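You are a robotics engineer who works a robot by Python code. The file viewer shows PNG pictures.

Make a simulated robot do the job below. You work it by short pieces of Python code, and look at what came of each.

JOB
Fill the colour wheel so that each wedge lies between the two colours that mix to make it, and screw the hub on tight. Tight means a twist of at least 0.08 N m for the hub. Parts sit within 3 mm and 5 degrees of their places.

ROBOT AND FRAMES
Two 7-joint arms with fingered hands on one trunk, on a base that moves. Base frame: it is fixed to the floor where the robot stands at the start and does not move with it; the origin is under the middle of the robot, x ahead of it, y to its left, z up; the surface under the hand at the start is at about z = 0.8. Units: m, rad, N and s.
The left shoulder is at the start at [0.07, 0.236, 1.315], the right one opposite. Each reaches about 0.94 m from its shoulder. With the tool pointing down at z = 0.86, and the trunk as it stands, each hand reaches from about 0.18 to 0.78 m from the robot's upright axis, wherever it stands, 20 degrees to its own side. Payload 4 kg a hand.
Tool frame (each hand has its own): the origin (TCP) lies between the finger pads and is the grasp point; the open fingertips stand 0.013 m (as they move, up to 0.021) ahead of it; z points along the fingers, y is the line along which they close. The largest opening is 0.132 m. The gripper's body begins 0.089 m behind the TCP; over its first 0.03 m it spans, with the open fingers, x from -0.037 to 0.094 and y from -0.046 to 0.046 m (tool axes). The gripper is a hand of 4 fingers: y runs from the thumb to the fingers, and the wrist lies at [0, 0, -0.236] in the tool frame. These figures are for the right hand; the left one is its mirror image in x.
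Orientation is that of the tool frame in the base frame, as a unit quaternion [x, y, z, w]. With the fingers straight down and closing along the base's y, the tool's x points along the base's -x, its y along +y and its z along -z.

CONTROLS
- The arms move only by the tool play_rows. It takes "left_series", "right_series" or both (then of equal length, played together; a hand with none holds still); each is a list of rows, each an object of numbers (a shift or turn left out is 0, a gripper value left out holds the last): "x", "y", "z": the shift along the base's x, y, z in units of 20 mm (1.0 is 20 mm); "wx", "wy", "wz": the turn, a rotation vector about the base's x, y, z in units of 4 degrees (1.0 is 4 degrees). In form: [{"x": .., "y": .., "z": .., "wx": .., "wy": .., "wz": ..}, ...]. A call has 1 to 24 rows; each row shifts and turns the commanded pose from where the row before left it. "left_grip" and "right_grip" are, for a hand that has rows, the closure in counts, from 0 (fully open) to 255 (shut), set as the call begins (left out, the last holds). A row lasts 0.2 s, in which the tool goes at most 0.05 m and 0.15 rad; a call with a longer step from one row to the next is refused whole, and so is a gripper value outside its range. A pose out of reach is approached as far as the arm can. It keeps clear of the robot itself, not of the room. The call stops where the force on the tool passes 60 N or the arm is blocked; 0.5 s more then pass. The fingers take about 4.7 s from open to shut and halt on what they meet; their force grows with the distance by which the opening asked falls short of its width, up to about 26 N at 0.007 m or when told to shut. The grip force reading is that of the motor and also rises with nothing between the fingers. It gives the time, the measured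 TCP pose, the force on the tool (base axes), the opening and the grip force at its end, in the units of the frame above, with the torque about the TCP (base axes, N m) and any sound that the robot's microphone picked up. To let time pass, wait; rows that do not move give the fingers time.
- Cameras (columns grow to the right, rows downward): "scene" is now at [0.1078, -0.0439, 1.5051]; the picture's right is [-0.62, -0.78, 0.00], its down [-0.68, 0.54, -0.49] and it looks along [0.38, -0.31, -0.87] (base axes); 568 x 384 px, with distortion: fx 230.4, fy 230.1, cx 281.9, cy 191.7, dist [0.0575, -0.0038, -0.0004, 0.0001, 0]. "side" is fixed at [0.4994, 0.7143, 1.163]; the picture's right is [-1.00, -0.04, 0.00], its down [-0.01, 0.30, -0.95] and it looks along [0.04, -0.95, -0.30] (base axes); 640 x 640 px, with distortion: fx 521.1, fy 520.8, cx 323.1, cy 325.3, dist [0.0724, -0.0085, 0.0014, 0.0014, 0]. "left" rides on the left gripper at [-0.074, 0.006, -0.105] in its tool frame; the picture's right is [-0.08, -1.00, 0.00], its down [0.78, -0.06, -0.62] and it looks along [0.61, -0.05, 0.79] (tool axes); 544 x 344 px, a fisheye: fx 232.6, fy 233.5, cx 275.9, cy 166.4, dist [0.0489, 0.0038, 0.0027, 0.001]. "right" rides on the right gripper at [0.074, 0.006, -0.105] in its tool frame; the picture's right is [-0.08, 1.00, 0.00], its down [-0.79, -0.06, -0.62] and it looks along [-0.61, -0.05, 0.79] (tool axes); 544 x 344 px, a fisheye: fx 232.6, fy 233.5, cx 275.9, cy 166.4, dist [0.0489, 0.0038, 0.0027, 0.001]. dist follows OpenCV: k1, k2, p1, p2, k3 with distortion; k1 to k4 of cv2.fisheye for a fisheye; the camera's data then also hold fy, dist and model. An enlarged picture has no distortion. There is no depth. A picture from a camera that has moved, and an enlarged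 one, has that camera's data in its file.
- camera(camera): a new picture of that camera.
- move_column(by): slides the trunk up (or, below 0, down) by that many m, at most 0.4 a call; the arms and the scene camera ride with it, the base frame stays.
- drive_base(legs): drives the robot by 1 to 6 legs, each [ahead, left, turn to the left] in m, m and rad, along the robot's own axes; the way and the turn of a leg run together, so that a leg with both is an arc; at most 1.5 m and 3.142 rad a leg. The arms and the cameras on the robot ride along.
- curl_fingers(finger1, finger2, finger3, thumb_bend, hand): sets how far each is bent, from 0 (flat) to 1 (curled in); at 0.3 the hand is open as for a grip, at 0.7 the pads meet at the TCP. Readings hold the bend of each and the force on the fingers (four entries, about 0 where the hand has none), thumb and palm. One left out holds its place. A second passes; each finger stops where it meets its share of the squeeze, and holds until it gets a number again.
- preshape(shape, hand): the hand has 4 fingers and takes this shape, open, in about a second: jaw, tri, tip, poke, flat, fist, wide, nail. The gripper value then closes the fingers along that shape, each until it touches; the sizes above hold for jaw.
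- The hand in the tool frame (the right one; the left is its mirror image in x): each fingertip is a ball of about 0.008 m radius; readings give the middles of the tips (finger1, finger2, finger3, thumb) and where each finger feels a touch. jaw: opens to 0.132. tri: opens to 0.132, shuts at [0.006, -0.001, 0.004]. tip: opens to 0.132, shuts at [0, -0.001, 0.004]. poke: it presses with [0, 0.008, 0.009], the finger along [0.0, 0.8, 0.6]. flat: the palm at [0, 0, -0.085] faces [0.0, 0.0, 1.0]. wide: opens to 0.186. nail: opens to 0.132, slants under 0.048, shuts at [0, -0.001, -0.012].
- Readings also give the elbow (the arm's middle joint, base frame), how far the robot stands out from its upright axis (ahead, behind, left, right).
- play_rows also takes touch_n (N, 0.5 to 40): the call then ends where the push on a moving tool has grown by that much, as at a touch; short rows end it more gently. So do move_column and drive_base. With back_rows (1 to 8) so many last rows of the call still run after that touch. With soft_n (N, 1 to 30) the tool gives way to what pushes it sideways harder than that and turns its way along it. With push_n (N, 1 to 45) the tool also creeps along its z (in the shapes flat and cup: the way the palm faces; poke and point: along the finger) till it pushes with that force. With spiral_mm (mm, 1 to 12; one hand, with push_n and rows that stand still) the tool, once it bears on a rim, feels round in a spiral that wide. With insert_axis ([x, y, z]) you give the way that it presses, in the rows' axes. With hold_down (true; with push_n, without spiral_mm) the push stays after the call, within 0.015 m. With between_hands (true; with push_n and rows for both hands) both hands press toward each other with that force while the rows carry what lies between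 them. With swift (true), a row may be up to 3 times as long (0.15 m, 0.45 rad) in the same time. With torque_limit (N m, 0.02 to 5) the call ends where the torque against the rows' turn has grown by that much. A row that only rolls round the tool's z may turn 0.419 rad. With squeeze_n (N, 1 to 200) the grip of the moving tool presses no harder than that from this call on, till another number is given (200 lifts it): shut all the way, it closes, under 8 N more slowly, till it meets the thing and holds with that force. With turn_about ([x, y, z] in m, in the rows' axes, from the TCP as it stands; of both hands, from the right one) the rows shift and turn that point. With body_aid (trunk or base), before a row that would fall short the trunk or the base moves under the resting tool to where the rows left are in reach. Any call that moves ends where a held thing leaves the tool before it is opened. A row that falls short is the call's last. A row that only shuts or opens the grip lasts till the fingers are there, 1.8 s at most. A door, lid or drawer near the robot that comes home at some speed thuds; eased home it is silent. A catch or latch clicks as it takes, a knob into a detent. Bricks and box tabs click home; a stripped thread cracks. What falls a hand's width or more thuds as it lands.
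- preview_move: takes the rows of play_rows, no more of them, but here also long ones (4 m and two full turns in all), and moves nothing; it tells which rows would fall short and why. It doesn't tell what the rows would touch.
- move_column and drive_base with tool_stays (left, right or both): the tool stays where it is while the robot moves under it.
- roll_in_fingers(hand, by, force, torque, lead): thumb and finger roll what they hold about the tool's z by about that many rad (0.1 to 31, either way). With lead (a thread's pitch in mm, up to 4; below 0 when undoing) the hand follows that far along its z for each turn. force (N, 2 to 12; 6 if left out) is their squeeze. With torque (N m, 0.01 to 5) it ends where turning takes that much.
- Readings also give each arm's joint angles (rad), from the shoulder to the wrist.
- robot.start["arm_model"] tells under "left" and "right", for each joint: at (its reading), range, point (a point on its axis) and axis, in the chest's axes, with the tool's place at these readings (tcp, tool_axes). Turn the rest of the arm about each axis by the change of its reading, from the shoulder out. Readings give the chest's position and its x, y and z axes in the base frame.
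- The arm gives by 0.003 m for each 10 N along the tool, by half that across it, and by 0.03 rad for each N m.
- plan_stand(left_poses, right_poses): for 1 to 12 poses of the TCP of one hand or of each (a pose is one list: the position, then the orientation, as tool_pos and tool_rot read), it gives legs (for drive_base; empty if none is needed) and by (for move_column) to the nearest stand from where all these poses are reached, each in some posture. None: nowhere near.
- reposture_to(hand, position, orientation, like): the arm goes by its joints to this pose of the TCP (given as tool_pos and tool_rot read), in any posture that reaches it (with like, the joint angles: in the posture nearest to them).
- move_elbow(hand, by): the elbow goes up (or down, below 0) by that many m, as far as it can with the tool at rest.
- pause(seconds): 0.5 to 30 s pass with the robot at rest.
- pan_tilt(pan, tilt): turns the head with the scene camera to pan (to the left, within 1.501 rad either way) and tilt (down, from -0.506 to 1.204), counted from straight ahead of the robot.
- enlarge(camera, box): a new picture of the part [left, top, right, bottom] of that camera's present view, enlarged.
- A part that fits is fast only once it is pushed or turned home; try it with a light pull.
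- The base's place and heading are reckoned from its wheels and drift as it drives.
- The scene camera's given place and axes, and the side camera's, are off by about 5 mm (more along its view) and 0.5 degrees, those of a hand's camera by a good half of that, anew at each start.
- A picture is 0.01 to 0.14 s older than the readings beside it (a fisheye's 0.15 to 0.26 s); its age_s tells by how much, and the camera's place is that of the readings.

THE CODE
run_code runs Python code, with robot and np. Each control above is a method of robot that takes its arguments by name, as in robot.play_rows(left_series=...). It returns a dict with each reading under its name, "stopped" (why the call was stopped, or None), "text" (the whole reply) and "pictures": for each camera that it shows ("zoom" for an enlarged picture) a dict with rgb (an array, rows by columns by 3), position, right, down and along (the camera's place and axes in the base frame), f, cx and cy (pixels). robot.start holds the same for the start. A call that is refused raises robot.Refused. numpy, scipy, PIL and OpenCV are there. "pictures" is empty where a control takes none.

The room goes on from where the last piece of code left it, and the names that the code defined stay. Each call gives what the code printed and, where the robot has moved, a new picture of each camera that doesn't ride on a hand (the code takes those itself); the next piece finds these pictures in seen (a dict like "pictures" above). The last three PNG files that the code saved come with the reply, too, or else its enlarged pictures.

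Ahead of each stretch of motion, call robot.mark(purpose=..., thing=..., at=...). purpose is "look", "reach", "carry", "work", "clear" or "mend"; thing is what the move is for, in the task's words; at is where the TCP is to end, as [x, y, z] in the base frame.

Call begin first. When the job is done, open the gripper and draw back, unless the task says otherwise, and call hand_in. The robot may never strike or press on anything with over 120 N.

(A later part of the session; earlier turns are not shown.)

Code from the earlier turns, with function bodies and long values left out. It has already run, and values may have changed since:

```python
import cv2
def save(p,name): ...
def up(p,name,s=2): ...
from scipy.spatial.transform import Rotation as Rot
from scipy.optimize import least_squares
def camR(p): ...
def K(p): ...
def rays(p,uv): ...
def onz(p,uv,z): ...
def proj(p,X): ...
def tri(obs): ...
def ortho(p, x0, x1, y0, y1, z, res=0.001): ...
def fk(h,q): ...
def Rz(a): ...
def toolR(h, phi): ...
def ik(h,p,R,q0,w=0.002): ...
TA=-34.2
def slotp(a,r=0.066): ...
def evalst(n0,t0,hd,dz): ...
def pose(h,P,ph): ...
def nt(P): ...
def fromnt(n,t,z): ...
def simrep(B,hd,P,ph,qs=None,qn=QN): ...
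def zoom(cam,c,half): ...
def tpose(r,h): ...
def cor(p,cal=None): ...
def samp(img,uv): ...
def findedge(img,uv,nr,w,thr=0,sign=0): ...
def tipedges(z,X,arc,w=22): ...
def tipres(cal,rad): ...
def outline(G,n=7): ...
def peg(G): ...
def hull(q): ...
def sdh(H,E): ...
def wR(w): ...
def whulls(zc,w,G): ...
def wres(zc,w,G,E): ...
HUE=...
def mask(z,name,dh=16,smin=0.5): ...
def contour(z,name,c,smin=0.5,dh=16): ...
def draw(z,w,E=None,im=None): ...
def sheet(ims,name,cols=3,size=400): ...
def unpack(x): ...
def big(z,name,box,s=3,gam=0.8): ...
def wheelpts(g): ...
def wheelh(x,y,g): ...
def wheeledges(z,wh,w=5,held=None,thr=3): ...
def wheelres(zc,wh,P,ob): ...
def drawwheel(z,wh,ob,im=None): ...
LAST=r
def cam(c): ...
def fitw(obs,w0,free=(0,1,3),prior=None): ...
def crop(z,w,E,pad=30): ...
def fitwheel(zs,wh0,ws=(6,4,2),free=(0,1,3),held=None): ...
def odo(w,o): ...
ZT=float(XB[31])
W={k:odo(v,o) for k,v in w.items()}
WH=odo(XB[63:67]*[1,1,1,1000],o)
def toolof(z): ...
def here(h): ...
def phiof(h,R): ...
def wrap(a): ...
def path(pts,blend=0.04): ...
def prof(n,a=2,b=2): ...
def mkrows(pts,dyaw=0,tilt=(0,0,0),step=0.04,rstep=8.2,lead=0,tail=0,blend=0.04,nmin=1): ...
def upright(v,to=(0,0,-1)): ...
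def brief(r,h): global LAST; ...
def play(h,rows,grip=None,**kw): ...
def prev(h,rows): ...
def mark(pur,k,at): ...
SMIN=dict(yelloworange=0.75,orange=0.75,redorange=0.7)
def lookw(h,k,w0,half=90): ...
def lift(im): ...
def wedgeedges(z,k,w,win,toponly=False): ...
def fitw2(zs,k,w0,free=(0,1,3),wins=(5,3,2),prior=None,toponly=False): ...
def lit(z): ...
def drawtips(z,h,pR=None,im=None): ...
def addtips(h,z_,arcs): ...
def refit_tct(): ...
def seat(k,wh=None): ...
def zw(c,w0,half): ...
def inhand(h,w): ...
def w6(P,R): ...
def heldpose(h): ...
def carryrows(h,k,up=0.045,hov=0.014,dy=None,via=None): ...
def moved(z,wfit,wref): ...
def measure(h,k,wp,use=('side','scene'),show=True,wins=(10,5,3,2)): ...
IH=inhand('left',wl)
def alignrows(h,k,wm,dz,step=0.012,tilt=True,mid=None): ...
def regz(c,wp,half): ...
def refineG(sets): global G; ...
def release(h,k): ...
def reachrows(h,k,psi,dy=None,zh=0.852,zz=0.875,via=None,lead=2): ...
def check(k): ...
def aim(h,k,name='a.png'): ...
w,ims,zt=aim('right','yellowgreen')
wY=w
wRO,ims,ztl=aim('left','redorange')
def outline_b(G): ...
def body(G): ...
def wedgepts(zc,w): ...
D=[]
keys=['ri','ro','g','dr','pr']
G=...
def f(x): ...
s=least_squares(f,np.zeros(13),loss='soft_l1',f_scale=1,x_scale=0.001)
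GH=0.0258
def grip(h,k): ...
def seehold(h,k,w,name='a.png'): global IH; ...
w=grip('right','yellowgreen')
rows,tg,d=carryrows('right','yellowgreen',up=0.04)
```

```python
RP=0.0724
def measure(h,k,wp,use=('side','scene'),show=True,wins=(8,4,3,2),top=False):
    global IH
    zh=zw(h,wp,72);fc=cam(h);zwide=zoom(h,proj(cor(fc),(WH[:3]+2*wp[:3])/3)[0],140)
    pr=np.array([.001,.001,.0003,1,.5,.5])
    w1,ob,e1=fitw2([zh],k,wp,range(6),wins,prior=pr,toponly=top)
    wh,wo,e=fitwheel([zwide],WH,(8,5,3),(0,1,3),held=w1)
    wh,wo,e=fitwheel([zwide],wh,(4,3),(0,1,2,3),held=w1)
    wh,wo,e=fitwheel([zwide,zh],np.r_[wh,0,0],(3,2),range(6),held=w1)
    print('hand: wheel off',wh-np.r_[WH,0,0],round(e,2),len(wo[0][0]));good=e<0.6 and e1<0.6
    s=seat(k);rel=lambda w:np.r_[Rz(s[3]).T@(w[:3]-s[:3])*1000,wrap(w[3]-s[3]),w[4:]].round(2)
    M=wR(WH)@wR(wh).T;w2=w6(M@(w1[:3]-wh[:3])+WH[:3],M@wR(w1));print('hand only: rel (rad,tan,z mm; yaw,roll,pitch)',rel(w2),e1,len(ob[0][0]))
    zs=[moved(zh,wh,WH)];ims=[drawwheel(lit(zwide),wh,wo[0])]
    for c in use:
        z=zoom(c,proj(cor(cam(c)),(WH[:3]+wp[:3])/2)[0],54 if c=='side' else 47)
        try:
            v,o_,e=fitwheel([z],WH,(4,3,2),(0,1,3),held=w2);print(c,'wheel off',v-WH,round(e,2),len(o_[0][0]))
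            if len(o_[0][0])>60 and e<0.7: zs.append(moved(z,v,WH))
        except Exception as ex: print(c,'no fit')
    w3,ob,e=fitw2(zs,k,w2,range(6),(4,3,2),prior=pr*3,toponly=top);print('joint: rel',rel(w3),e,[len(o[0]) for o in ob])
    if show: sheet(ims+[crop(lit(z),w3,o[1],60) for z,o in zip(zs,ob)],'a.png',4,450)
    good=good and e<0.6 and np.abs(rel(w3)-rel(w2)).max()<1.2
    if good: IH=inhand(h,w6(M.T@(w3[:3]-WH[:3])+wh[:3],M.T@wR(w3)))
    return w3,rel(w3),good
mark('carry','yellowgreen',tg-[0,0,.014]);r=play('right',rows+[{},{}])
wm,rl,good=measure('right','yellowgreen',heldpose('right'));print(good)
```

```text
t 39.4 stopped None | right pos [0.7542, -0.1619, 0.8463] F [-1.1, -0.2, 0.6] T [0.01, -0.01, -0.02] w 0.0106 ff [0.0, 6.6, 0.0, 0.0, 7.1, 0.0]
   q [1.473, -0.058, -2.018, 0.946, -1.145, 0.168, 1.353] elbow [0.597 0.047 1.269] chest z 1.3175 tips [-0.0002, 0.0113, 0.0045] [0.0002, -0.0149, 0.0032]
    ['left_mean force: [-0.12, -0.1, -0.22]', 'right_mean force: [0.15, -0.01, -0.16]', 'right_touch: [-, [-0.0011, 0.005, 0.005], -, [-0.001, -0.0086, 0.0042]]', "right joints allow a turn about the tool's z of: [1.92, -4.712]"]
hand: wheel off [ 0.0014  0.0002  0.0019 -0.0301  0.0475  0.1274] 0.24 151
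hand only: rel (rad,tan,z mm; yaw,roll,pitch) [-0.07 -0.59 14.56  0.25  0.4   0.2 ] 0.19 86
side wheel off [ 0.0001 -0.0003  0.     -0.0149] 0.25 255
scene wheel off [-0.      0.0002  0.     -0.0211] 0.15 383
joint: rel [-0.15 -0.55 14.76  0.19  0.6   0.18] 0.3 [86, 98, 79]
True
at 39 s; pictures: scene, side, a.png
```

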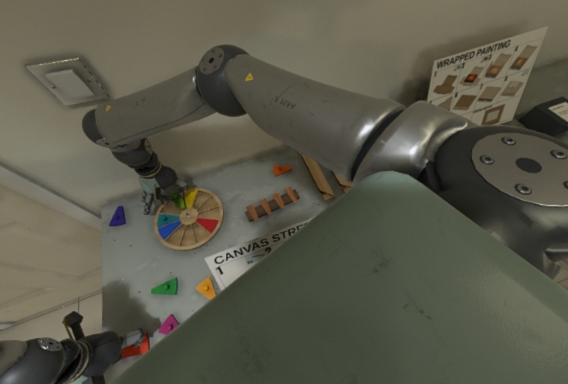

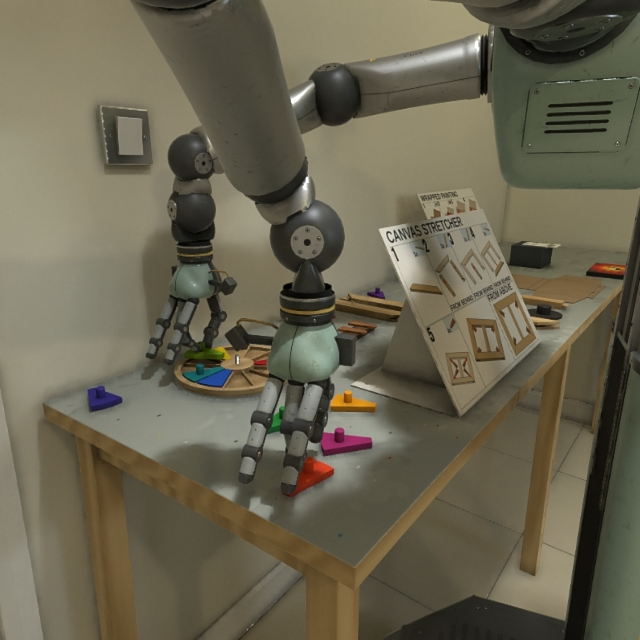

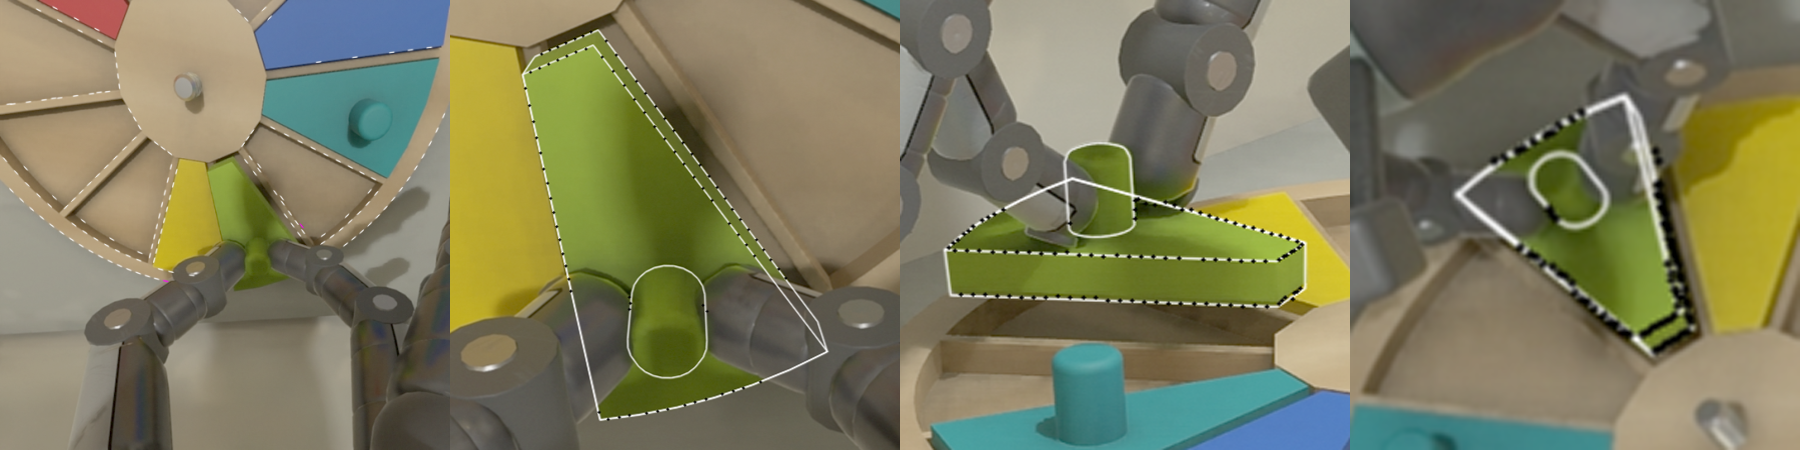

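```python
def insert(h,k,wm):
    p,R=here(h);s=seat(k);d=wrap(s[3]-wm[3]);tl=upright(wR(wm)[:,2],(0,0,1))
    if np.linalg.norm(tl)<1.0: tl=np.zeros(3)
    off=R@IH[0];M=Rz(d)@cv2.Rodrigues(np.radians(tl))[0]
    D=s[:3]+[0,0,-0.0004]-wm[:3]+off-M@off
    fz=np.array([0.1,0.15,0.22,0.22,0.19,0.12]);fl=np.array([0.8,0.2,0,0,0,0]);rv=np.degrees(Rot.from_matrix(M).as_rotvec())/4
    rows=[dict(x=float(D[0]*b/0.02),y=float(D[1]*b/0.02),z=float(D[2]*a/0.02),wx=float(rv[0]*b),wy=float(rv[1]*b),wz=float(rv[2]*b)) for a,b in zip(fz,fl)]
    mark('carry',k,p+D);r=play(h,rows+[{}],touch_n=4);print('went',(here(h)[0]-p)*1000,'asked',D*1000)
    return measure(h,k,heldpose(h),top=True)
wm,rl,good=insert('right','yellowgreen',wm);print(good)
```

```text
t 41.0 stopped None | right pos [0.7536, -0.1617, 0.8321] F [-0.1, 0.2, 0.9] T [0.02, 0.0, 0.01] w 0.0105 ff [0.0, 6.9, 0.0, 0.0, 7.7, 0.1]
   q [1.443, -0.075, -2.03, 0.904, -1.129, 0.166, 1.342] elbow [0.592 0.055 1.262] chest z 1.3175 tips [-0.0002, 0.0113, 0.0045] [0.0002, -0.0149, 0.0032]
    ['right_touch: [-, [-0.0013, 0.0049, 0.0049], -, [-0.0012, -0.0092, 0.0047]]', "right joints allow a turn about the tool's z of: [1.92, -4.712]"]
went [ -1.4988   1.0907 -16.1912] asked [  0.3105   0.4789 -15.1602]
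hand: wheel off [ 0.0002  0.001   0.0003  0.0297  0.0428 -0.0002] 0.24 139
hand only: rel (rad,tan,z mm; yaw,roll,pitch) [-0.6  -0.33  0.08 -0.06  0.6   0.28] 0.12 55
side wheel off [ 0.0001 -0.0004  0.     -0.0198] 0.25 245
scene wheel off [ 0.      0.0002  0.     -0.0036] 0.15 356
joint: rel [-0.62 -0.36  0.11 -0.11  0.43  0.34] 0.25 [54, 64, 53]
True
at 41 s; pictures: scene, side, a.png
```

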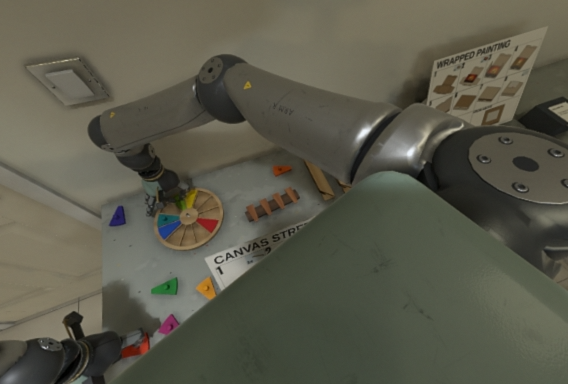

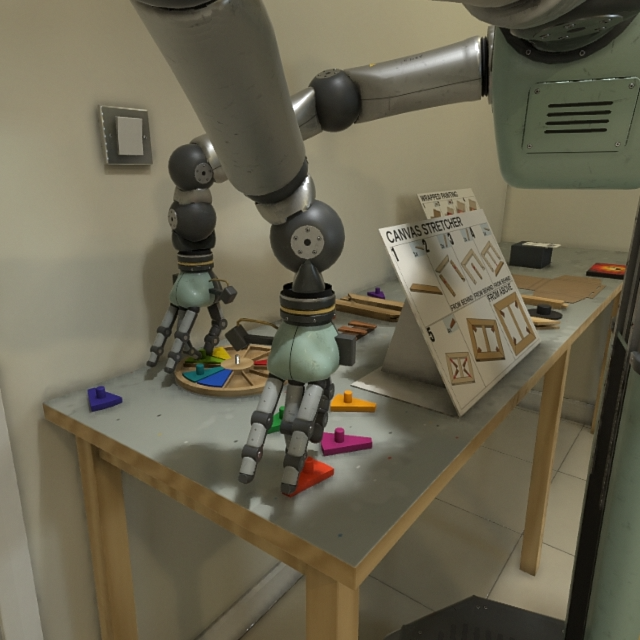

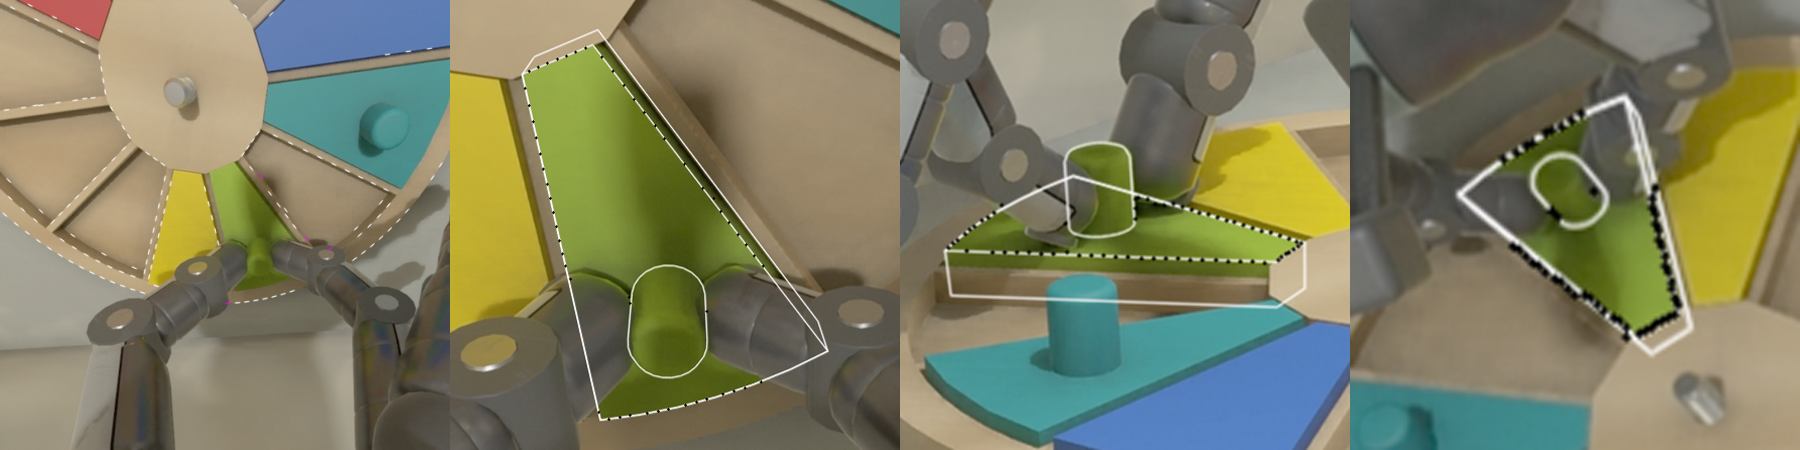

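```python
FE=np.array([[x,y,z] for x in(0.06,0.105) for y in(-0.016,0.028) for z in(-0.09,-0.135)]+[[x,0.111,-0.011] for x in(-.032,.032)]+[[x,0.07,-0.06] for x in(-.035,.035)]+[[x,-0.058,-0.045] for x in(-.012,.012)]+[[-0.056,y,-0.125] for y in(-.02,.02)]+[[0.046*np.cos(a),0.046*np.sin(a),z] for a in np.arange(0,6.28,0.785) for z in(-0.12,-0.18,-0.236,-0.3)])
def segd(Q,a,b):
    a=np.array(a);b=np.array(b);u=np.clip((Q-a)@(b-a)/((b-a)@(b-a)),0,1);return np.linalg.norm(Q-a-u[:,None]*(b-a),axis=1)
def clear(h,rows):
    p,R=here(h);o='left' if h=='right' else 'right';po,Ro=here(o);mir=lambda k:[1 if k=='right' else -1,1,1];Xo=(FE*mir(o))@Ro.T+po;m=np.full(3,9.)
    for r_ in rows:
        p=p+0.02*np.array([r_.get(a,0) for a in'xyz']);R=cv2.Rodrigues(np.radians(4.)*np.array([r_.get('w'+a,0) for a in'xyz']))[0]@R
        X=(FE*mir(h))@R.T+p;N=nt(X);Q=N[:,[0,2]]
        d1=np.hypot(segd(Q,(0.27,0.8),(0.414,1.067)),np.maximum(0,np.maximum(N[:,1]-0.193,-0.237-N[:,1])))
        d2=np.hypot(segd(Q,(0.465,0.8),(0.39,1.02)),np.maximum(0,np.maximum(N[:,1]-0.12,-0.16-N[:,1])))
        m=np.minimum(m,[0.81-N[:,0].max(),min(d1.min(),d2.min()),np.linalg.norm(X[:,None]-Xo[None],axis=2).min()])
    print('clearance wall, sign, other hand',m);return m.min()
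def go(h,rows,grip=None,minc=0.015):
    c=clear(h,rows);t=robot.preview_move(**{h+'_series':rows[:24]})['text'].split('\n');print(len(rows),t[0]);assert c>minc and t[0].startswith('every row'),t
    for i in range(0,len(rows),24):
        r=play(h,rows[i:i+24],grip if i==0 else None);assert r['stopped'] is None
release('right','yellowgreen')
rows,tg,d=reachrows('right','orange',282);mark('reach','orange',tg);go('right',rows+[{}],205)
ims=check('yellowgreen');w,i2,zt=aim('right','orange');sheet(ims+i2,'a.png',4,450)
```

```text
t 42.4 stopped None | right pos [0.7537, -0.1619, 0.8322] F [0.8, -0.4, 0.9] T [-0.01, -0.01, 0.04] w 0.0212 ff [0.0, 0.1, 0.0, 0.1, 0.6, 0.0]
   q [1.443, -0.073, -2.03, 0.904, -1.129, 0.166, 1.344] elbow [0.592 0.055 1.262] chest z 1.3175 tips [-0.0003, 0.0177, 0.005] [-0.0007, -0.0194, 0.0028]
    ['left_mean force: [0.02, -0.27, 0.01]', 'right_mean force: [-0.08, 0.29, 0.89]', 'right_touch: [-, -, -, [0.0, -0.0219, 0.0134]]', "right joints allow a turn about the tool's z of: [1.92, -4.712]"]
clearance wall, sign, other hand [0.0354 0.1463 0.2133]
19 every row is in reach
t 46.9 stopped None | right pos [0.5508, -0.4595, 0.8507] F [0.9, -0.5, -0.4] T [0.0, 0.02, 0.02] w 0.0277 ff [0.0, 0.0, 0.0, 0.0, 0.0, 0.0]
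   q [1.632, 0.918, -2.154, 1.745, -1.033, -0.052, -0.681] elbow [ 0.583 -0.28   1.31 ] chest z 1.3139 tips [0.0001, 0.0205, 0.0046] [-0.0005, -0.0235, 0.0029]
    ['left_mean force: [-0.21, -0.19, 0.11]', 'right_mean force: [0.04, 0.17, 0.1]', "right joints allow a turn about the tool's z of: [3.84, -2.443]"]
side wheel off [ 0.0001 -0.0003  0.     -0.0051] 0.2
scene wheel off [ 0.0002  0.0003  0.     -0.017 ] 0.12
yellowgreen seated rel [-1.17  0.2   0.51 -0.67 -0.15  0.37] 0.3 [74, 83]
orange seen-known [ 0.0046  0.0022  0.     -0.0128] 0.55 108 free z [ 0.0048  0.0026 -0.0016 -0.0932] 0.26
tool [ 0.5529 -0.4586  0.8513] reading-tool [-0.0021 -0.0009 -0.0006] tilt [-0.1942  0.1991  0.    ] psi 282.26163992570457
at 47 s; pictures: scene, side, a.png
```

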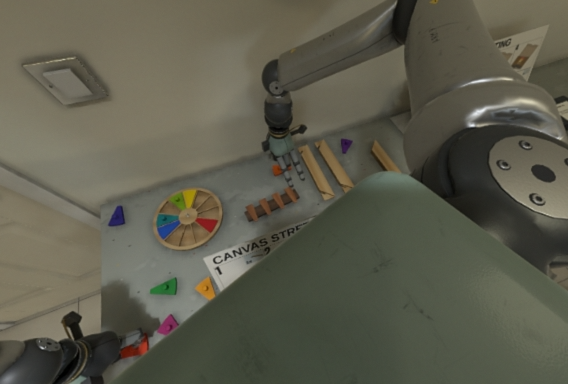

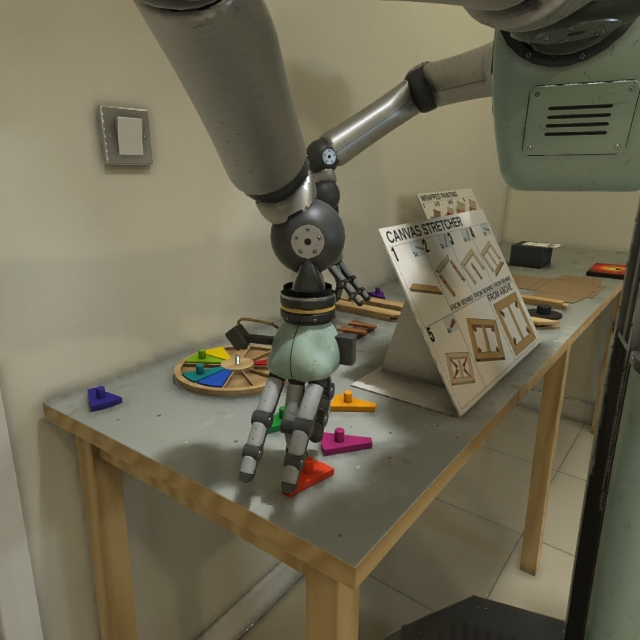

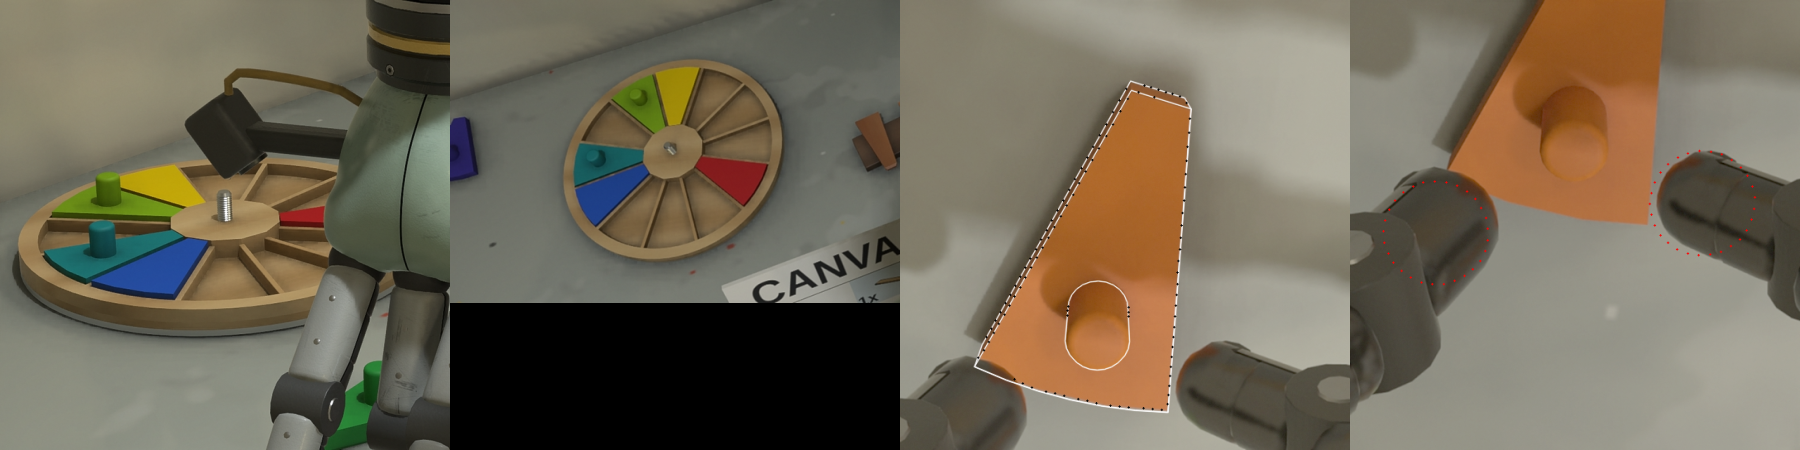

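```python
def grip(h,k):
    z=zw(h,W[k],70);E=contour(z,k,proj(cor(z),W[k][:3])[0],SMIN.get(k,0.5));w,e=fitw([(z,E)],W[k])
    z=zw(h,w,62);w,ob,e=fitw2([z],k,w,(0,1,3),(12,6,3));w,ob,e=fitw2([z],k,w,(0,1,2,3),(4,3,2))
    print(k,'seen-known',w-W[k],e,len(ob[0][0]));assert e<0.6 and len(ob[0][0])>70 and np.abs(w-W[k])[:3].max()<0.007 and abs(w[2]-ZT)<0.003
    p,R=here(h);tg=np.r_[w[:2]+0.0004*R[:2,1],w[2]+GH];mark('reach',k,tg);print('descend',(tg-p)*1000)
    r=play(h,mkrows([p,tg],step=0.014),210)
    assert r['stopped'] is None
    play(h,[{}],255,squeeze_n=8);p,R=here(h);return np.r_[p+R@[0,-0.0004,GH-0.0006],w[3]]
def seehold(h,k,w,name='b.png'):
    global IH
    z=zw(h,w,72);w0=np.r_[w,0,0];pr=np.array([.002,.002,.0002,2,.3,.3])
    w1,ob,e=fitw2([z],k,w0,(0,1,3),(14,7,4),prior=pr);w1,ob,e=fitw2([z],k,w1,range(6),(4,3,2),prior=pr)
    IH=inhand(h,w1);print('held: moved',w1-w0,e,len(ob[0][0]),'in hand',IH[0]);sheet([draw(lit(z),w1,ob[0][1])],name,1,450)
    assert e<0.6 and np.abs(IH[0]-[0,0,GH]).max()<0.0028 and 0.008<LAST[h+'_grip_width']<0.013
def carry(h,k,dy=None,up=0.045,via=None):
    rows,tg,d=carryrows(h,k,up=up,dy=dy,via=via);print('turn',d);mark('carry',k,tg-[0,0,.014]);go(h,rows+[{}]);return measure(h,k,heldpose(h))
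w=grip('right','orange');seehold('right','orange',w)
def mkrows(pts,dyaw=0,tilt=(0,0,0),step=0.04,rstep=8.5,lead=0,tail=0,blend=0.04,nmin=1):
    P,S=path(pts,blend);L=S[-1]
    if abs(dyaw)>145: lead=min(lead,2);tail=0
    for n in range(max(nmin,lead+tail+1),80):
        u=prof(n);ur=np.r_[np.zeros(lead),prof(n-lead-tail,1,1),np.ones(tail)]
        if np.diff(u).max()*L<=step and np.diff(ur).max()*abs(dyaw)<=rstep: break
    Q=np.stack([np.interp(u*L,S,P[:,k]) for k in range(3)],1) if L>0 else np.tile(P[0],(n+1,1))
    Rs=[Rz(dyaw*a)@cv2.Rodrigues(np.radians(np.array(tilt,float))*a)[0] for a in ur];rows=[]
    for i in range(n):
        d=(Q[i+1]-Q[i])/0.02;w=np.degrees(Rot.from_matrix(Rs[i+1]@Rs[i].T).as_rotvec())/4
        rows.append(dict(zip(('x','y','z','wx','wy','wz'),map(float,np.r_[d,w]))))
    return rows
wm,rl,good=carry('right','orange',-155);print(good)
```

```text
orange seen-known [ 0.0048  0.0026 -0.0014 -0.0975] 0.29 114
descend [  0.98     0.9025 -26.2052]
t 47.8 stopped None | right pos [0.5524, -0.4584, 0.8258] F [0.3, 0.2, -0.6] T [0.02, -0.01, 0.0] w 0.0236 ff [0.1, 0.0, 0.1, 0.0, 0.1, 0.0]
   q [1.573, 0.89, -2.159, 1.698, -0.984, -0.07, -0.698] elbow [ 0.588 -0.271  1.301] chest z 1.3139 tips [0.0006, 0.0167, 0.0038] [0.0003, -0.0208, 0.0028]
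    ["right joints allow a turn about the tool's z of: [3.84, -2.443]"]
t 49.3 stopped None | right pos [0.5523, -0.4584, 0.826] F [-0.3, 0.5, -0.3] T [0.02, 0.01, 0.02] w 0.0076 ff [0.0, 7.0, 0.0, 0.0, 7.1, 0.0]
   q [1.573, 0.89, -2.159, 1.698, -0.984, -0.07, -0.698] elbow [ 0.588 -0.271  1.301] chest z 1.3139 tips [0.0001, 0.0117, 0.0048] [-0.0003, -0.0137, 0.0038]
    ['left_mean force: [0.29, -0.14, -0.06]', 'right_mean force: [0.12, -0.14, 0.07]', 'right_touch: [-, [0.0016, 0.0052, 0.0053], -, [0.0007, -0.0071, 0.0044]]', "right joints allow a turn about the tool's z of: [3.84, -2.443]"]
held: moved [-0.0006 -0.0019  0.0004  0.9062 -1.0314  0.0092] 0.1 91 in hand [ 0.002  -0.0005  0.0248]
Traceback (most recent call last):
  File "code36", line 18, in <module>
    w=grip('right','orange');seehold('right','orange',w)
                             ~~~~~~~^^^^^^^^^^^^^^^^^^^^
  File "code36", line 15, in seehold
    assert e<0.6 and np.abs(IH[0]-[0,0,GH]).max()<0.0028 and 0.008<LAST[h+'_grip_width']<0.013
           ^^^^^^^^^^^^^^^^^^^^^^^^^^^^^^^^^^^^^^^^^^^^^^^^^^^^^^^^^^^^^^^^^^^^^^^^^^^^^^^^^^^
AssertionError
at 49 s; pictures: scene, side, b.png
```

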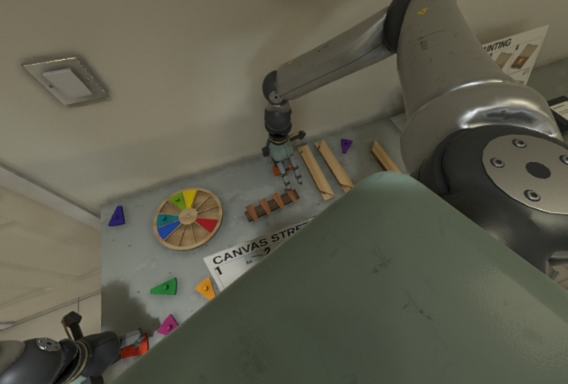

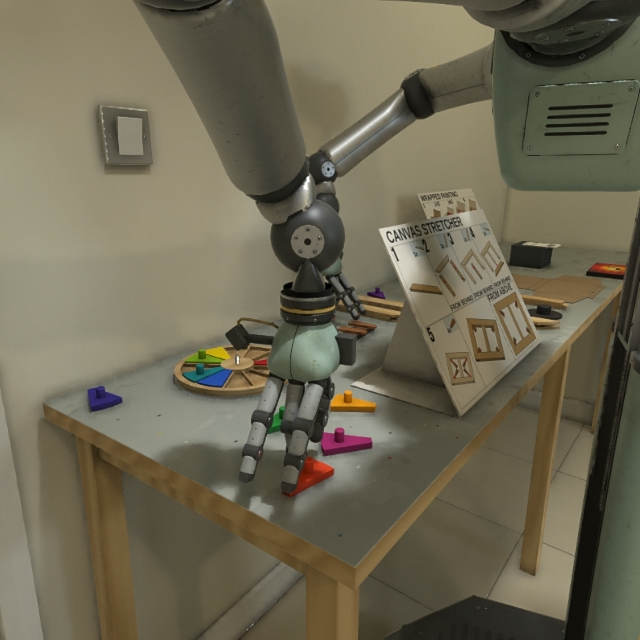

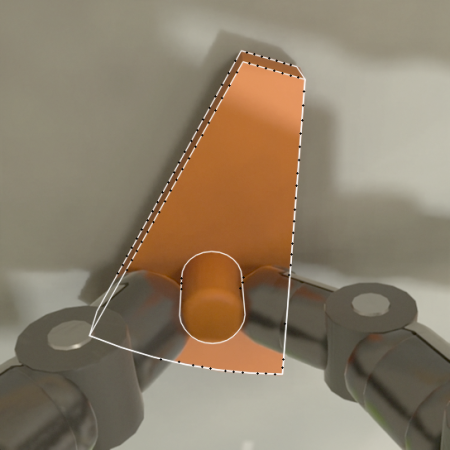

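```python
def seehold(h,k,w,name='b.png'):
    global IH
    z=zw(h,w,72);w0=np.r_[w,0,0];pr=np.array([.002,.002,.0002,2,.3,.3])
    w1,ob,e=fitw2([z],k,w0,(0,1,3),(14,7,4),prior=pr);w1,ob,e=fitw2([z],k,w1,range(6),(4,3,2),prior=pr)
    IH=inhand(h,w1);print('held: moved',w1-w0,e,len(ob[0][0]),'in hand',IH[0]);sheet([draw(lit(z),w1,ob[0][1])],name,1,450)
    assert e<0.6 and np.abs(IH[0]-[0,0,GH]).max()<0.003 and 0.006<LAST[h+'_grip_width']<0.014 and LAST[h+'_finger forces'][1]>5
def mkrows(pts,dyaw=0,tilt=(0,0,0),step=0.04,rstep=8.5,lead=0,tail=0,blend=0.04,nmin=1):
    P,S=path(pts,blend);L=S[-1]
    if abs(dyaw)>145: lead=min(lead,2);tail=0
    for n in range(max(nmin,lead+tail+1),80):
        u=prof(n);ur=np.r_[np.zeros(lead),prof(n-lead-tail,1,1),np.ones(tail)]
        if np.diff(u).max()*L<=step and np.diff(ur).max()*abs(dyaw)<=rstep: break
    Q=np.stack([np.interp(u*L,S,P[:,k]) for k in range(3)],1) if L>0 else np.tile(P[0],(n+1,1))
    Rs=[Rz(dyaw*a)@cv2.Rodrigues(np.radians(np.array(tilt,float))*a)[0] for a in ur];rows=[]
    for i in range(n):
        d=(Q[i+1]-Q[i])/0.02;w=np.degrees(Rot.from_matrix(Rs[i+1]@Rs[i].T).as_rotvec())/4
        rows.append(dict(zip(('x','y','z','wx','wy','wz'),map(float,np.r_[d,w]))))
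    return rows
wm,rl,good=carry('right','orange',-155);print(good)
```

```text
turn -155.51518015719836
clearance wall, sign, other hand [0.0323 0.1404 0.2311]
23 every row is in reach
t 54.9 stopped None | right pos [0.661, -0.2147, 0.847] F [1.0, 0.5, -0.1] T [-0.01, -0.01, 0.06] w 0.0073 ff [0.0, 7.0, 0.0, 0.0, 7.1, 0.1]
   q [1.401, 0.305, -1.813, 1.468, -1.26, -0.133, 2.398] elbow [ 0.627 -0.073  1.251] chest z 1.3165 tips [0.0001, 0.0117, 0.0048] [-0.0003, -0.0137, 0.0038]
    ['right_touch: [-, [0.0013, 0.0057, 0.0054], -, [0.0009, -0.006, 0.0038]]', "right joints allow a turn about the tool's z of: [0.698, -5.76]"]
hand: wheel off [-0.001   0.0005  0.0007  0.0051 -0.0964  0.0893] 0.21 131
hand only: rel (rad,tan,z mm; yaw,roll,pitch) [-0.31 -3.89 19.61  0.62 -0.27  6.48] 0.33 67
side wheel off [ 0.0001 -0.0003  0.     -0.0062] 0.25 200
scene wheel off [ 0.0001  0.0002  0.     -0.0166] 0.14 296
joint: rel [-0.27 -3.31 19.21  0.17  3.47  6.67] 0.86 [82, 15, 66]
False
at 55 s; pictures: scene, side, a.png
```

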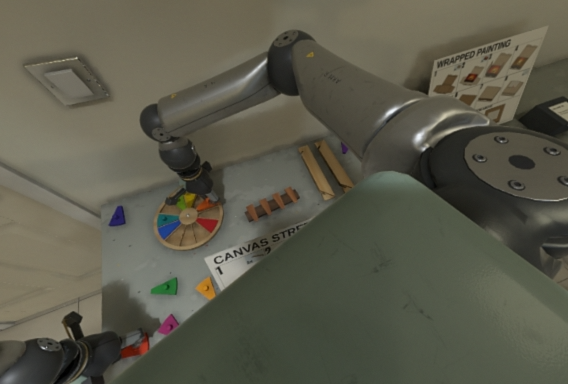

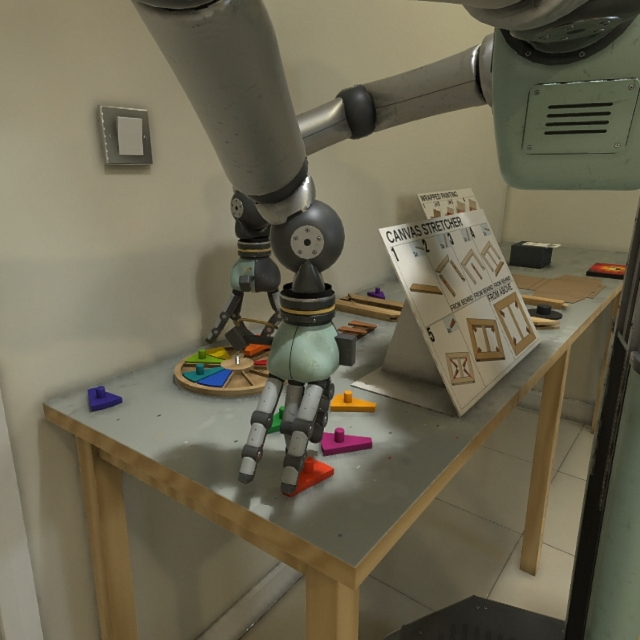

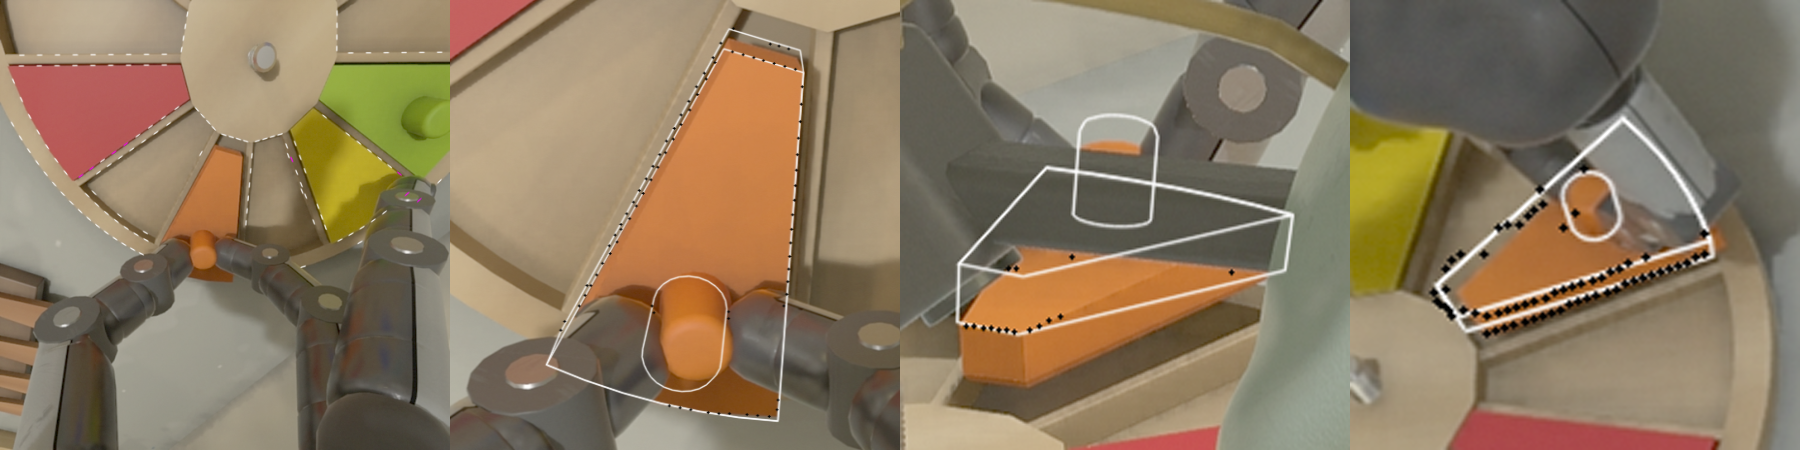

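```python
def wedgeedges(z,k,w,win,toponly=False):
    zc=cor(z);P,T,S=wedgepts(zc,w);R=wR(w);X=P@R.T+w[:3];uv=proj(zc,X);t=proj(zc,X+1e-4*T@R.T)-uv;t/=np.linalg.norm(t,axis=1,keepdims=True);n=np.c_[t[:,1],-t[:,0]]
    c=proj(zc,w[:3]+R@[-0.005,0,G['h']/2])[0];n*=np.sign(((uv-c)*n).sum(1))[:,None]
    hsv=cv2.cvtColor(cv2.GaussianBlur(z['rgb'].astype(np.float32)/255,(0,0),1.0),cv2.COLOR_RGB2HSV)
    m=((abs((hsv[...,0]-HUE[k]+180)%360-180)<DH.get(k,22))&(hsv[...,1]>SMIN.get(k,0.42))).astype(float)[...,None]
    v=samp(m,uv-n*(win+1.5))[:,0]>0.5
    pg=sdh(whulls(zc,w,G)[1],uv)>3;pg[-6:]=True;v&=pg
    if toponly: v&=P[:,2]>1e-4
    E,ok=findedge(lift(z['rgb']),uv,n,win,2.5)
    if win>3:
        E0,ok0=findedge(m*255,uv,n,win,20,-1);E2,ok2=findedge(lift(z['rgb']),E0,n,2,2.5);E[S]=E2[S];ok[S]=(ok0&ok2)[S]
        if win>5: ok&=S
    v&=ok;v&=samp(m,E-n*3)[:,0]>0.5
    return P[v],E[v],n[v]
DH=dict(orange=11,redorange=9,yelloworange=8,magenta=20,indigo=16,violet=16,teal=22,green=25,yellowgreen=17);SMIN=dict(yelloworange=0.7,orange=0.68,redorange=0.62)
wp=heldpose('right');z=zw('right',wp,72)
hsv=cv2.cvtColor(cv2.GaussianBlur(z['rgb'].astype(np.float32)/255,(0,0),1.0),cv2.COLOR_RGB2HSV)
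sheet([draw(lit(z),wp),cv2.cvtColor((hsv[...,1]*255).astype(np.uint8),cv2.COLOR_GRAY2RGB)],'b.png',2,544)
print(hsv[250,290],hsv[150,150],hsv[100,330])
wm,rl,good=measure('right','orange',wp,wins=(16,8,4,3,2));print(good)
```

```text
[20.4108  0.8529  0.6669] [33.0919  0.4514  0.5771] [20.4355  0.8402  0.753 ]
hand: wheel off [-0.001   0.0005  0.0007 -0.0022 -0.085   0.0678] 0.21 154
hand only: rel (rad,tan,z mm; yaw,roll,pitch) [ 2.93 -3.18 14.63 -0.29 -3.9   0.65] 0.17 86
side wheel off [ 0.     -0.0003  0.     -0.0133] 0.26 197
scene wheel off [ 0.      0.0002  0.     -0.0232] 0.14 294
joint: rel [ 3.43 -3.06 13.23 -0.45 -3.83 -0.16] 0.41 [85, 61, 68]
False
at 55 s; pictures: b.png, a.png
```

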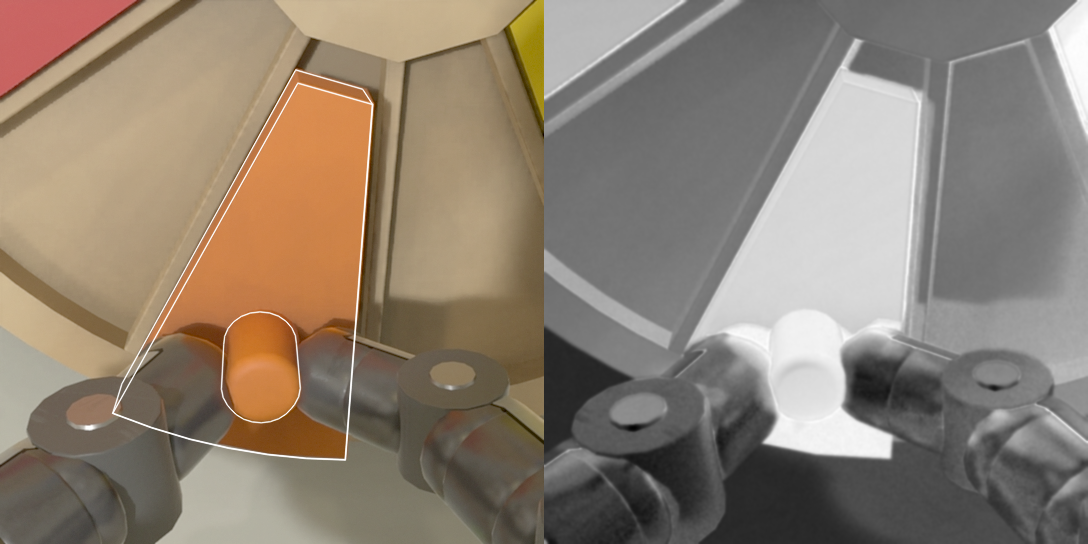

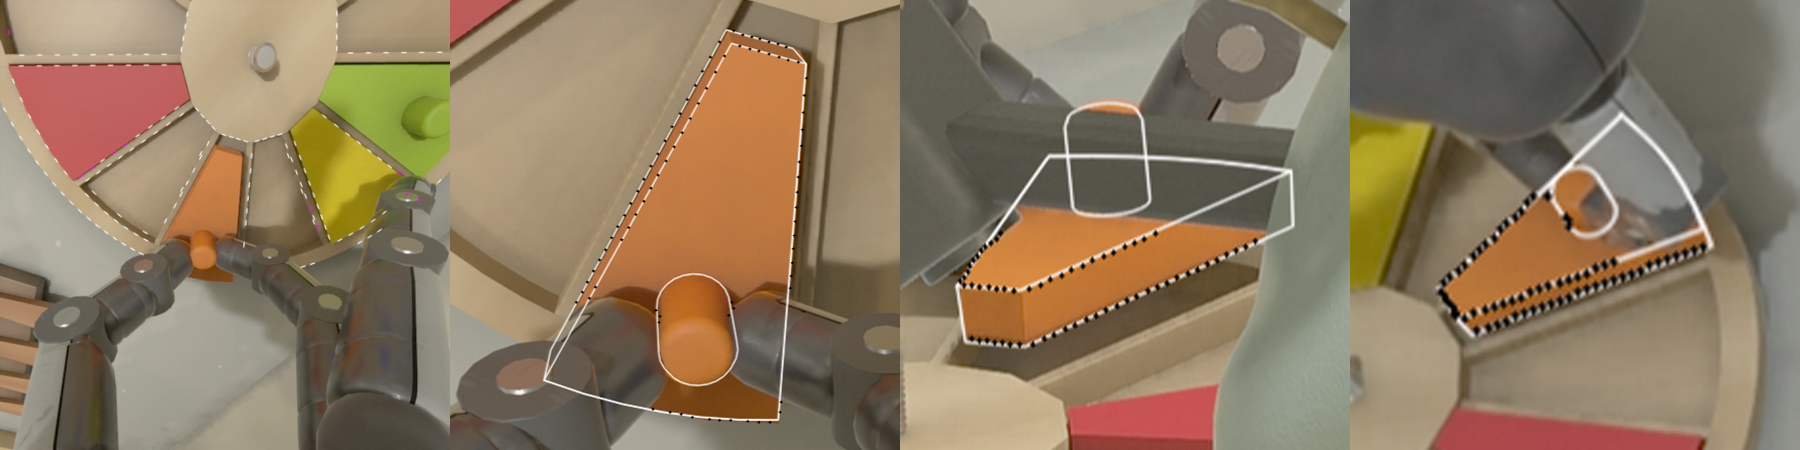

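```python
def loc(h,k):
    global IH
    wp=heldpose(h);w1,ob,e=fitw2([zw(h,wp,72)],k,wp,range(6),(12,6,4,3,2),prior=np.array([.001,.001,.0003,1,1,1]));IH=inhand(h,w1);print('in hand',IH[0],e)
loc('right','orange')
rows,tg=alignrows('right','orange',wm,0.0118,0.004);print(len(rows));play('right',rows+[{},{}])
wm,rl,good=measure('right','orange',heldpose('right'));print(good)
```

```text
in hand [ 0.0026 -0.0007  0.0239] 0.18
1
t 55.6 stopped None | right pos [0.6636, -0.212, 0.8455] F [0.0, -0.4, 0.1] T [0.01, 0.0, 0.02] w 0.0073 ff [0.1, 7.0, 0.0, 0.0, 7.1, 0.0]
   q [1.398, 0.319, -1.819, 1.527, -1.232, -0.215, 2.431] elbow [ 0.627 -0.077  1.25 ] chest z 1.3165 tips [0.0001, 0.0117, 0.0048] [-0.0003, -0.0137, 0.0038]
    ['left_mean force: [-0.23, 0.27, -0.22]', 'right_mean force: [-0.14, 0.52, 0.08]', 'right_touch: [-, [0.0012, 0.0061, 0.0051], -, [0.0011, -0.0054, 0.0042]]', "right joints allow a turn about the tool's z of: [0.698, -5.76]"]
hand: wheel off [-0.0014  0.0001  0.0019  1.1124  0.5694 -0.4657] 0.78 143
hand only: rel (rad,tan,z mm; yaw,roll,pitch) [-1.07 -1.15 13.43 -0.98  1.78 -0.28] 0.09 87
side wheel off [ 0.0001 -0.0003  0.     -0.0144] 0.25 193
scene wheel off [0.     0.0002 0.     0.006 ] 0.15 288
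joint: rel [-0.92 -1.13 13.25 -1.04  1.59 -0.74] 0.31 [87, 62, 63]
False
at 56 s; pictures: scene, side, a.png
```

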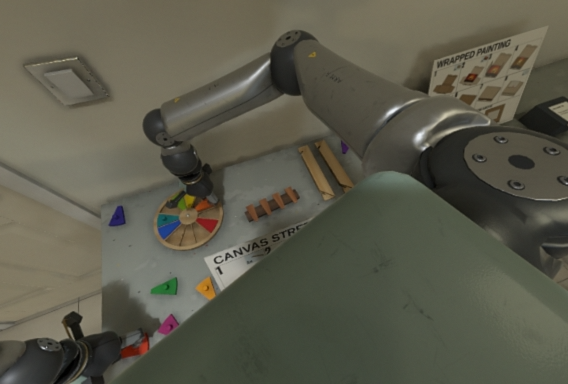

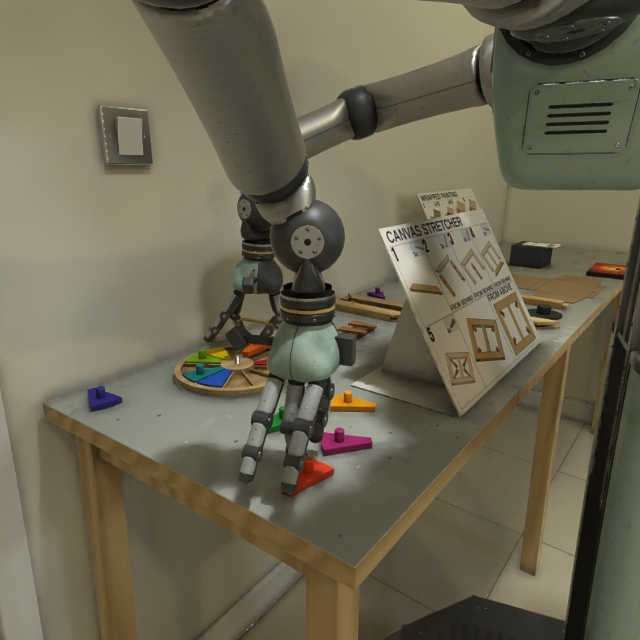

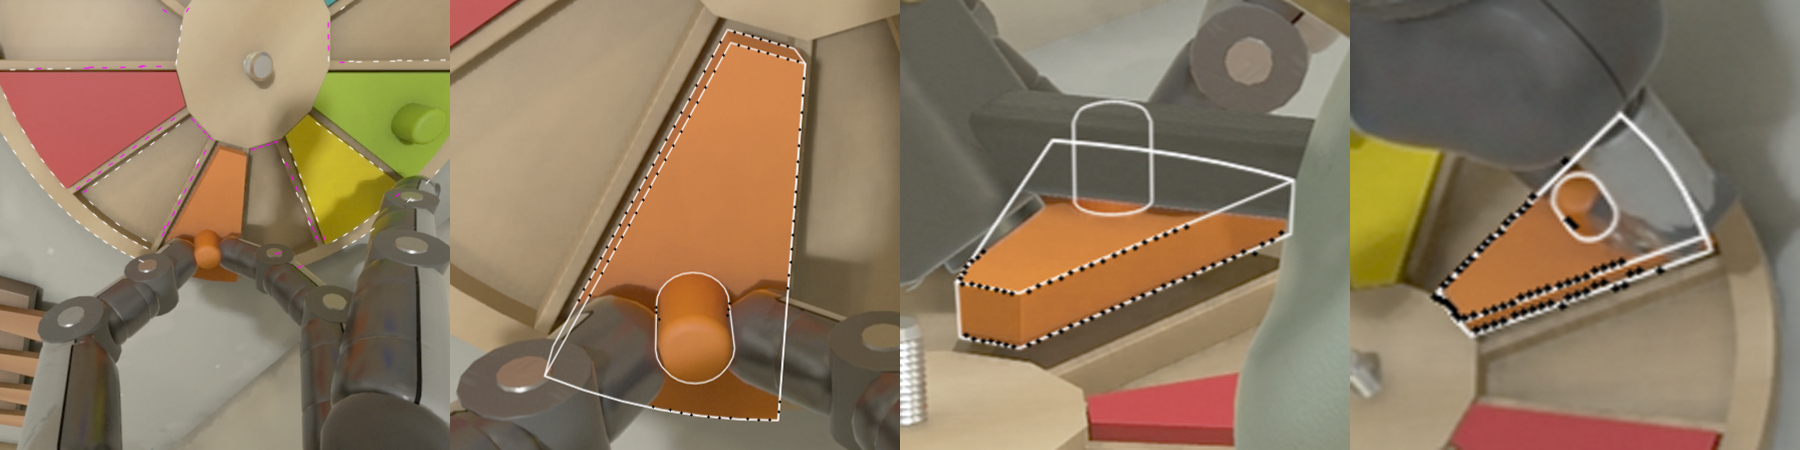

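```python
def settle(h): 
    global LAST;LAST=robot.pause(seconds=0.5)
settle('right');wm,rl,good=measure('right','orange',heldpose('right'));print(good)
p,R=here('right');print(np.array(LAST['right_fingertips'])@R.T+p, seat('yellowgreen'))
```

```text
hand: wheel off [-0.0016  0.0001  0.0018  1.0876  0.7273 -0.2092] 0.96 140
hand only: rel (rad,tan,z mm; yaw,roll,pitch) [-1.13 -0.97 13.52 -0.96  2.05 -0.36] 0.09 87
side wheel off [ 0.0001 -0.0003  0.     -0.0117] 0.24 193
scene wheel off [ 0.      0.0002  0.     -0.0024] 0.15 289
joint: rel [-0.91 -0.92 13.16 -1.04  1.94 -0.91] 0.32 [87, 62, 65]
False
[[ 0.7451 -0.1853  0.85  ]
 [ 0.6736 -0.212   0.843 ]
 [ 0.7463 -0.2321  0.8508]
 [ 0.6482 -0.2136  0.8425]] [  0.7546  -0.1648   0.8078 342.3582]
at 56 s; pictures: scene, side, a.png
```

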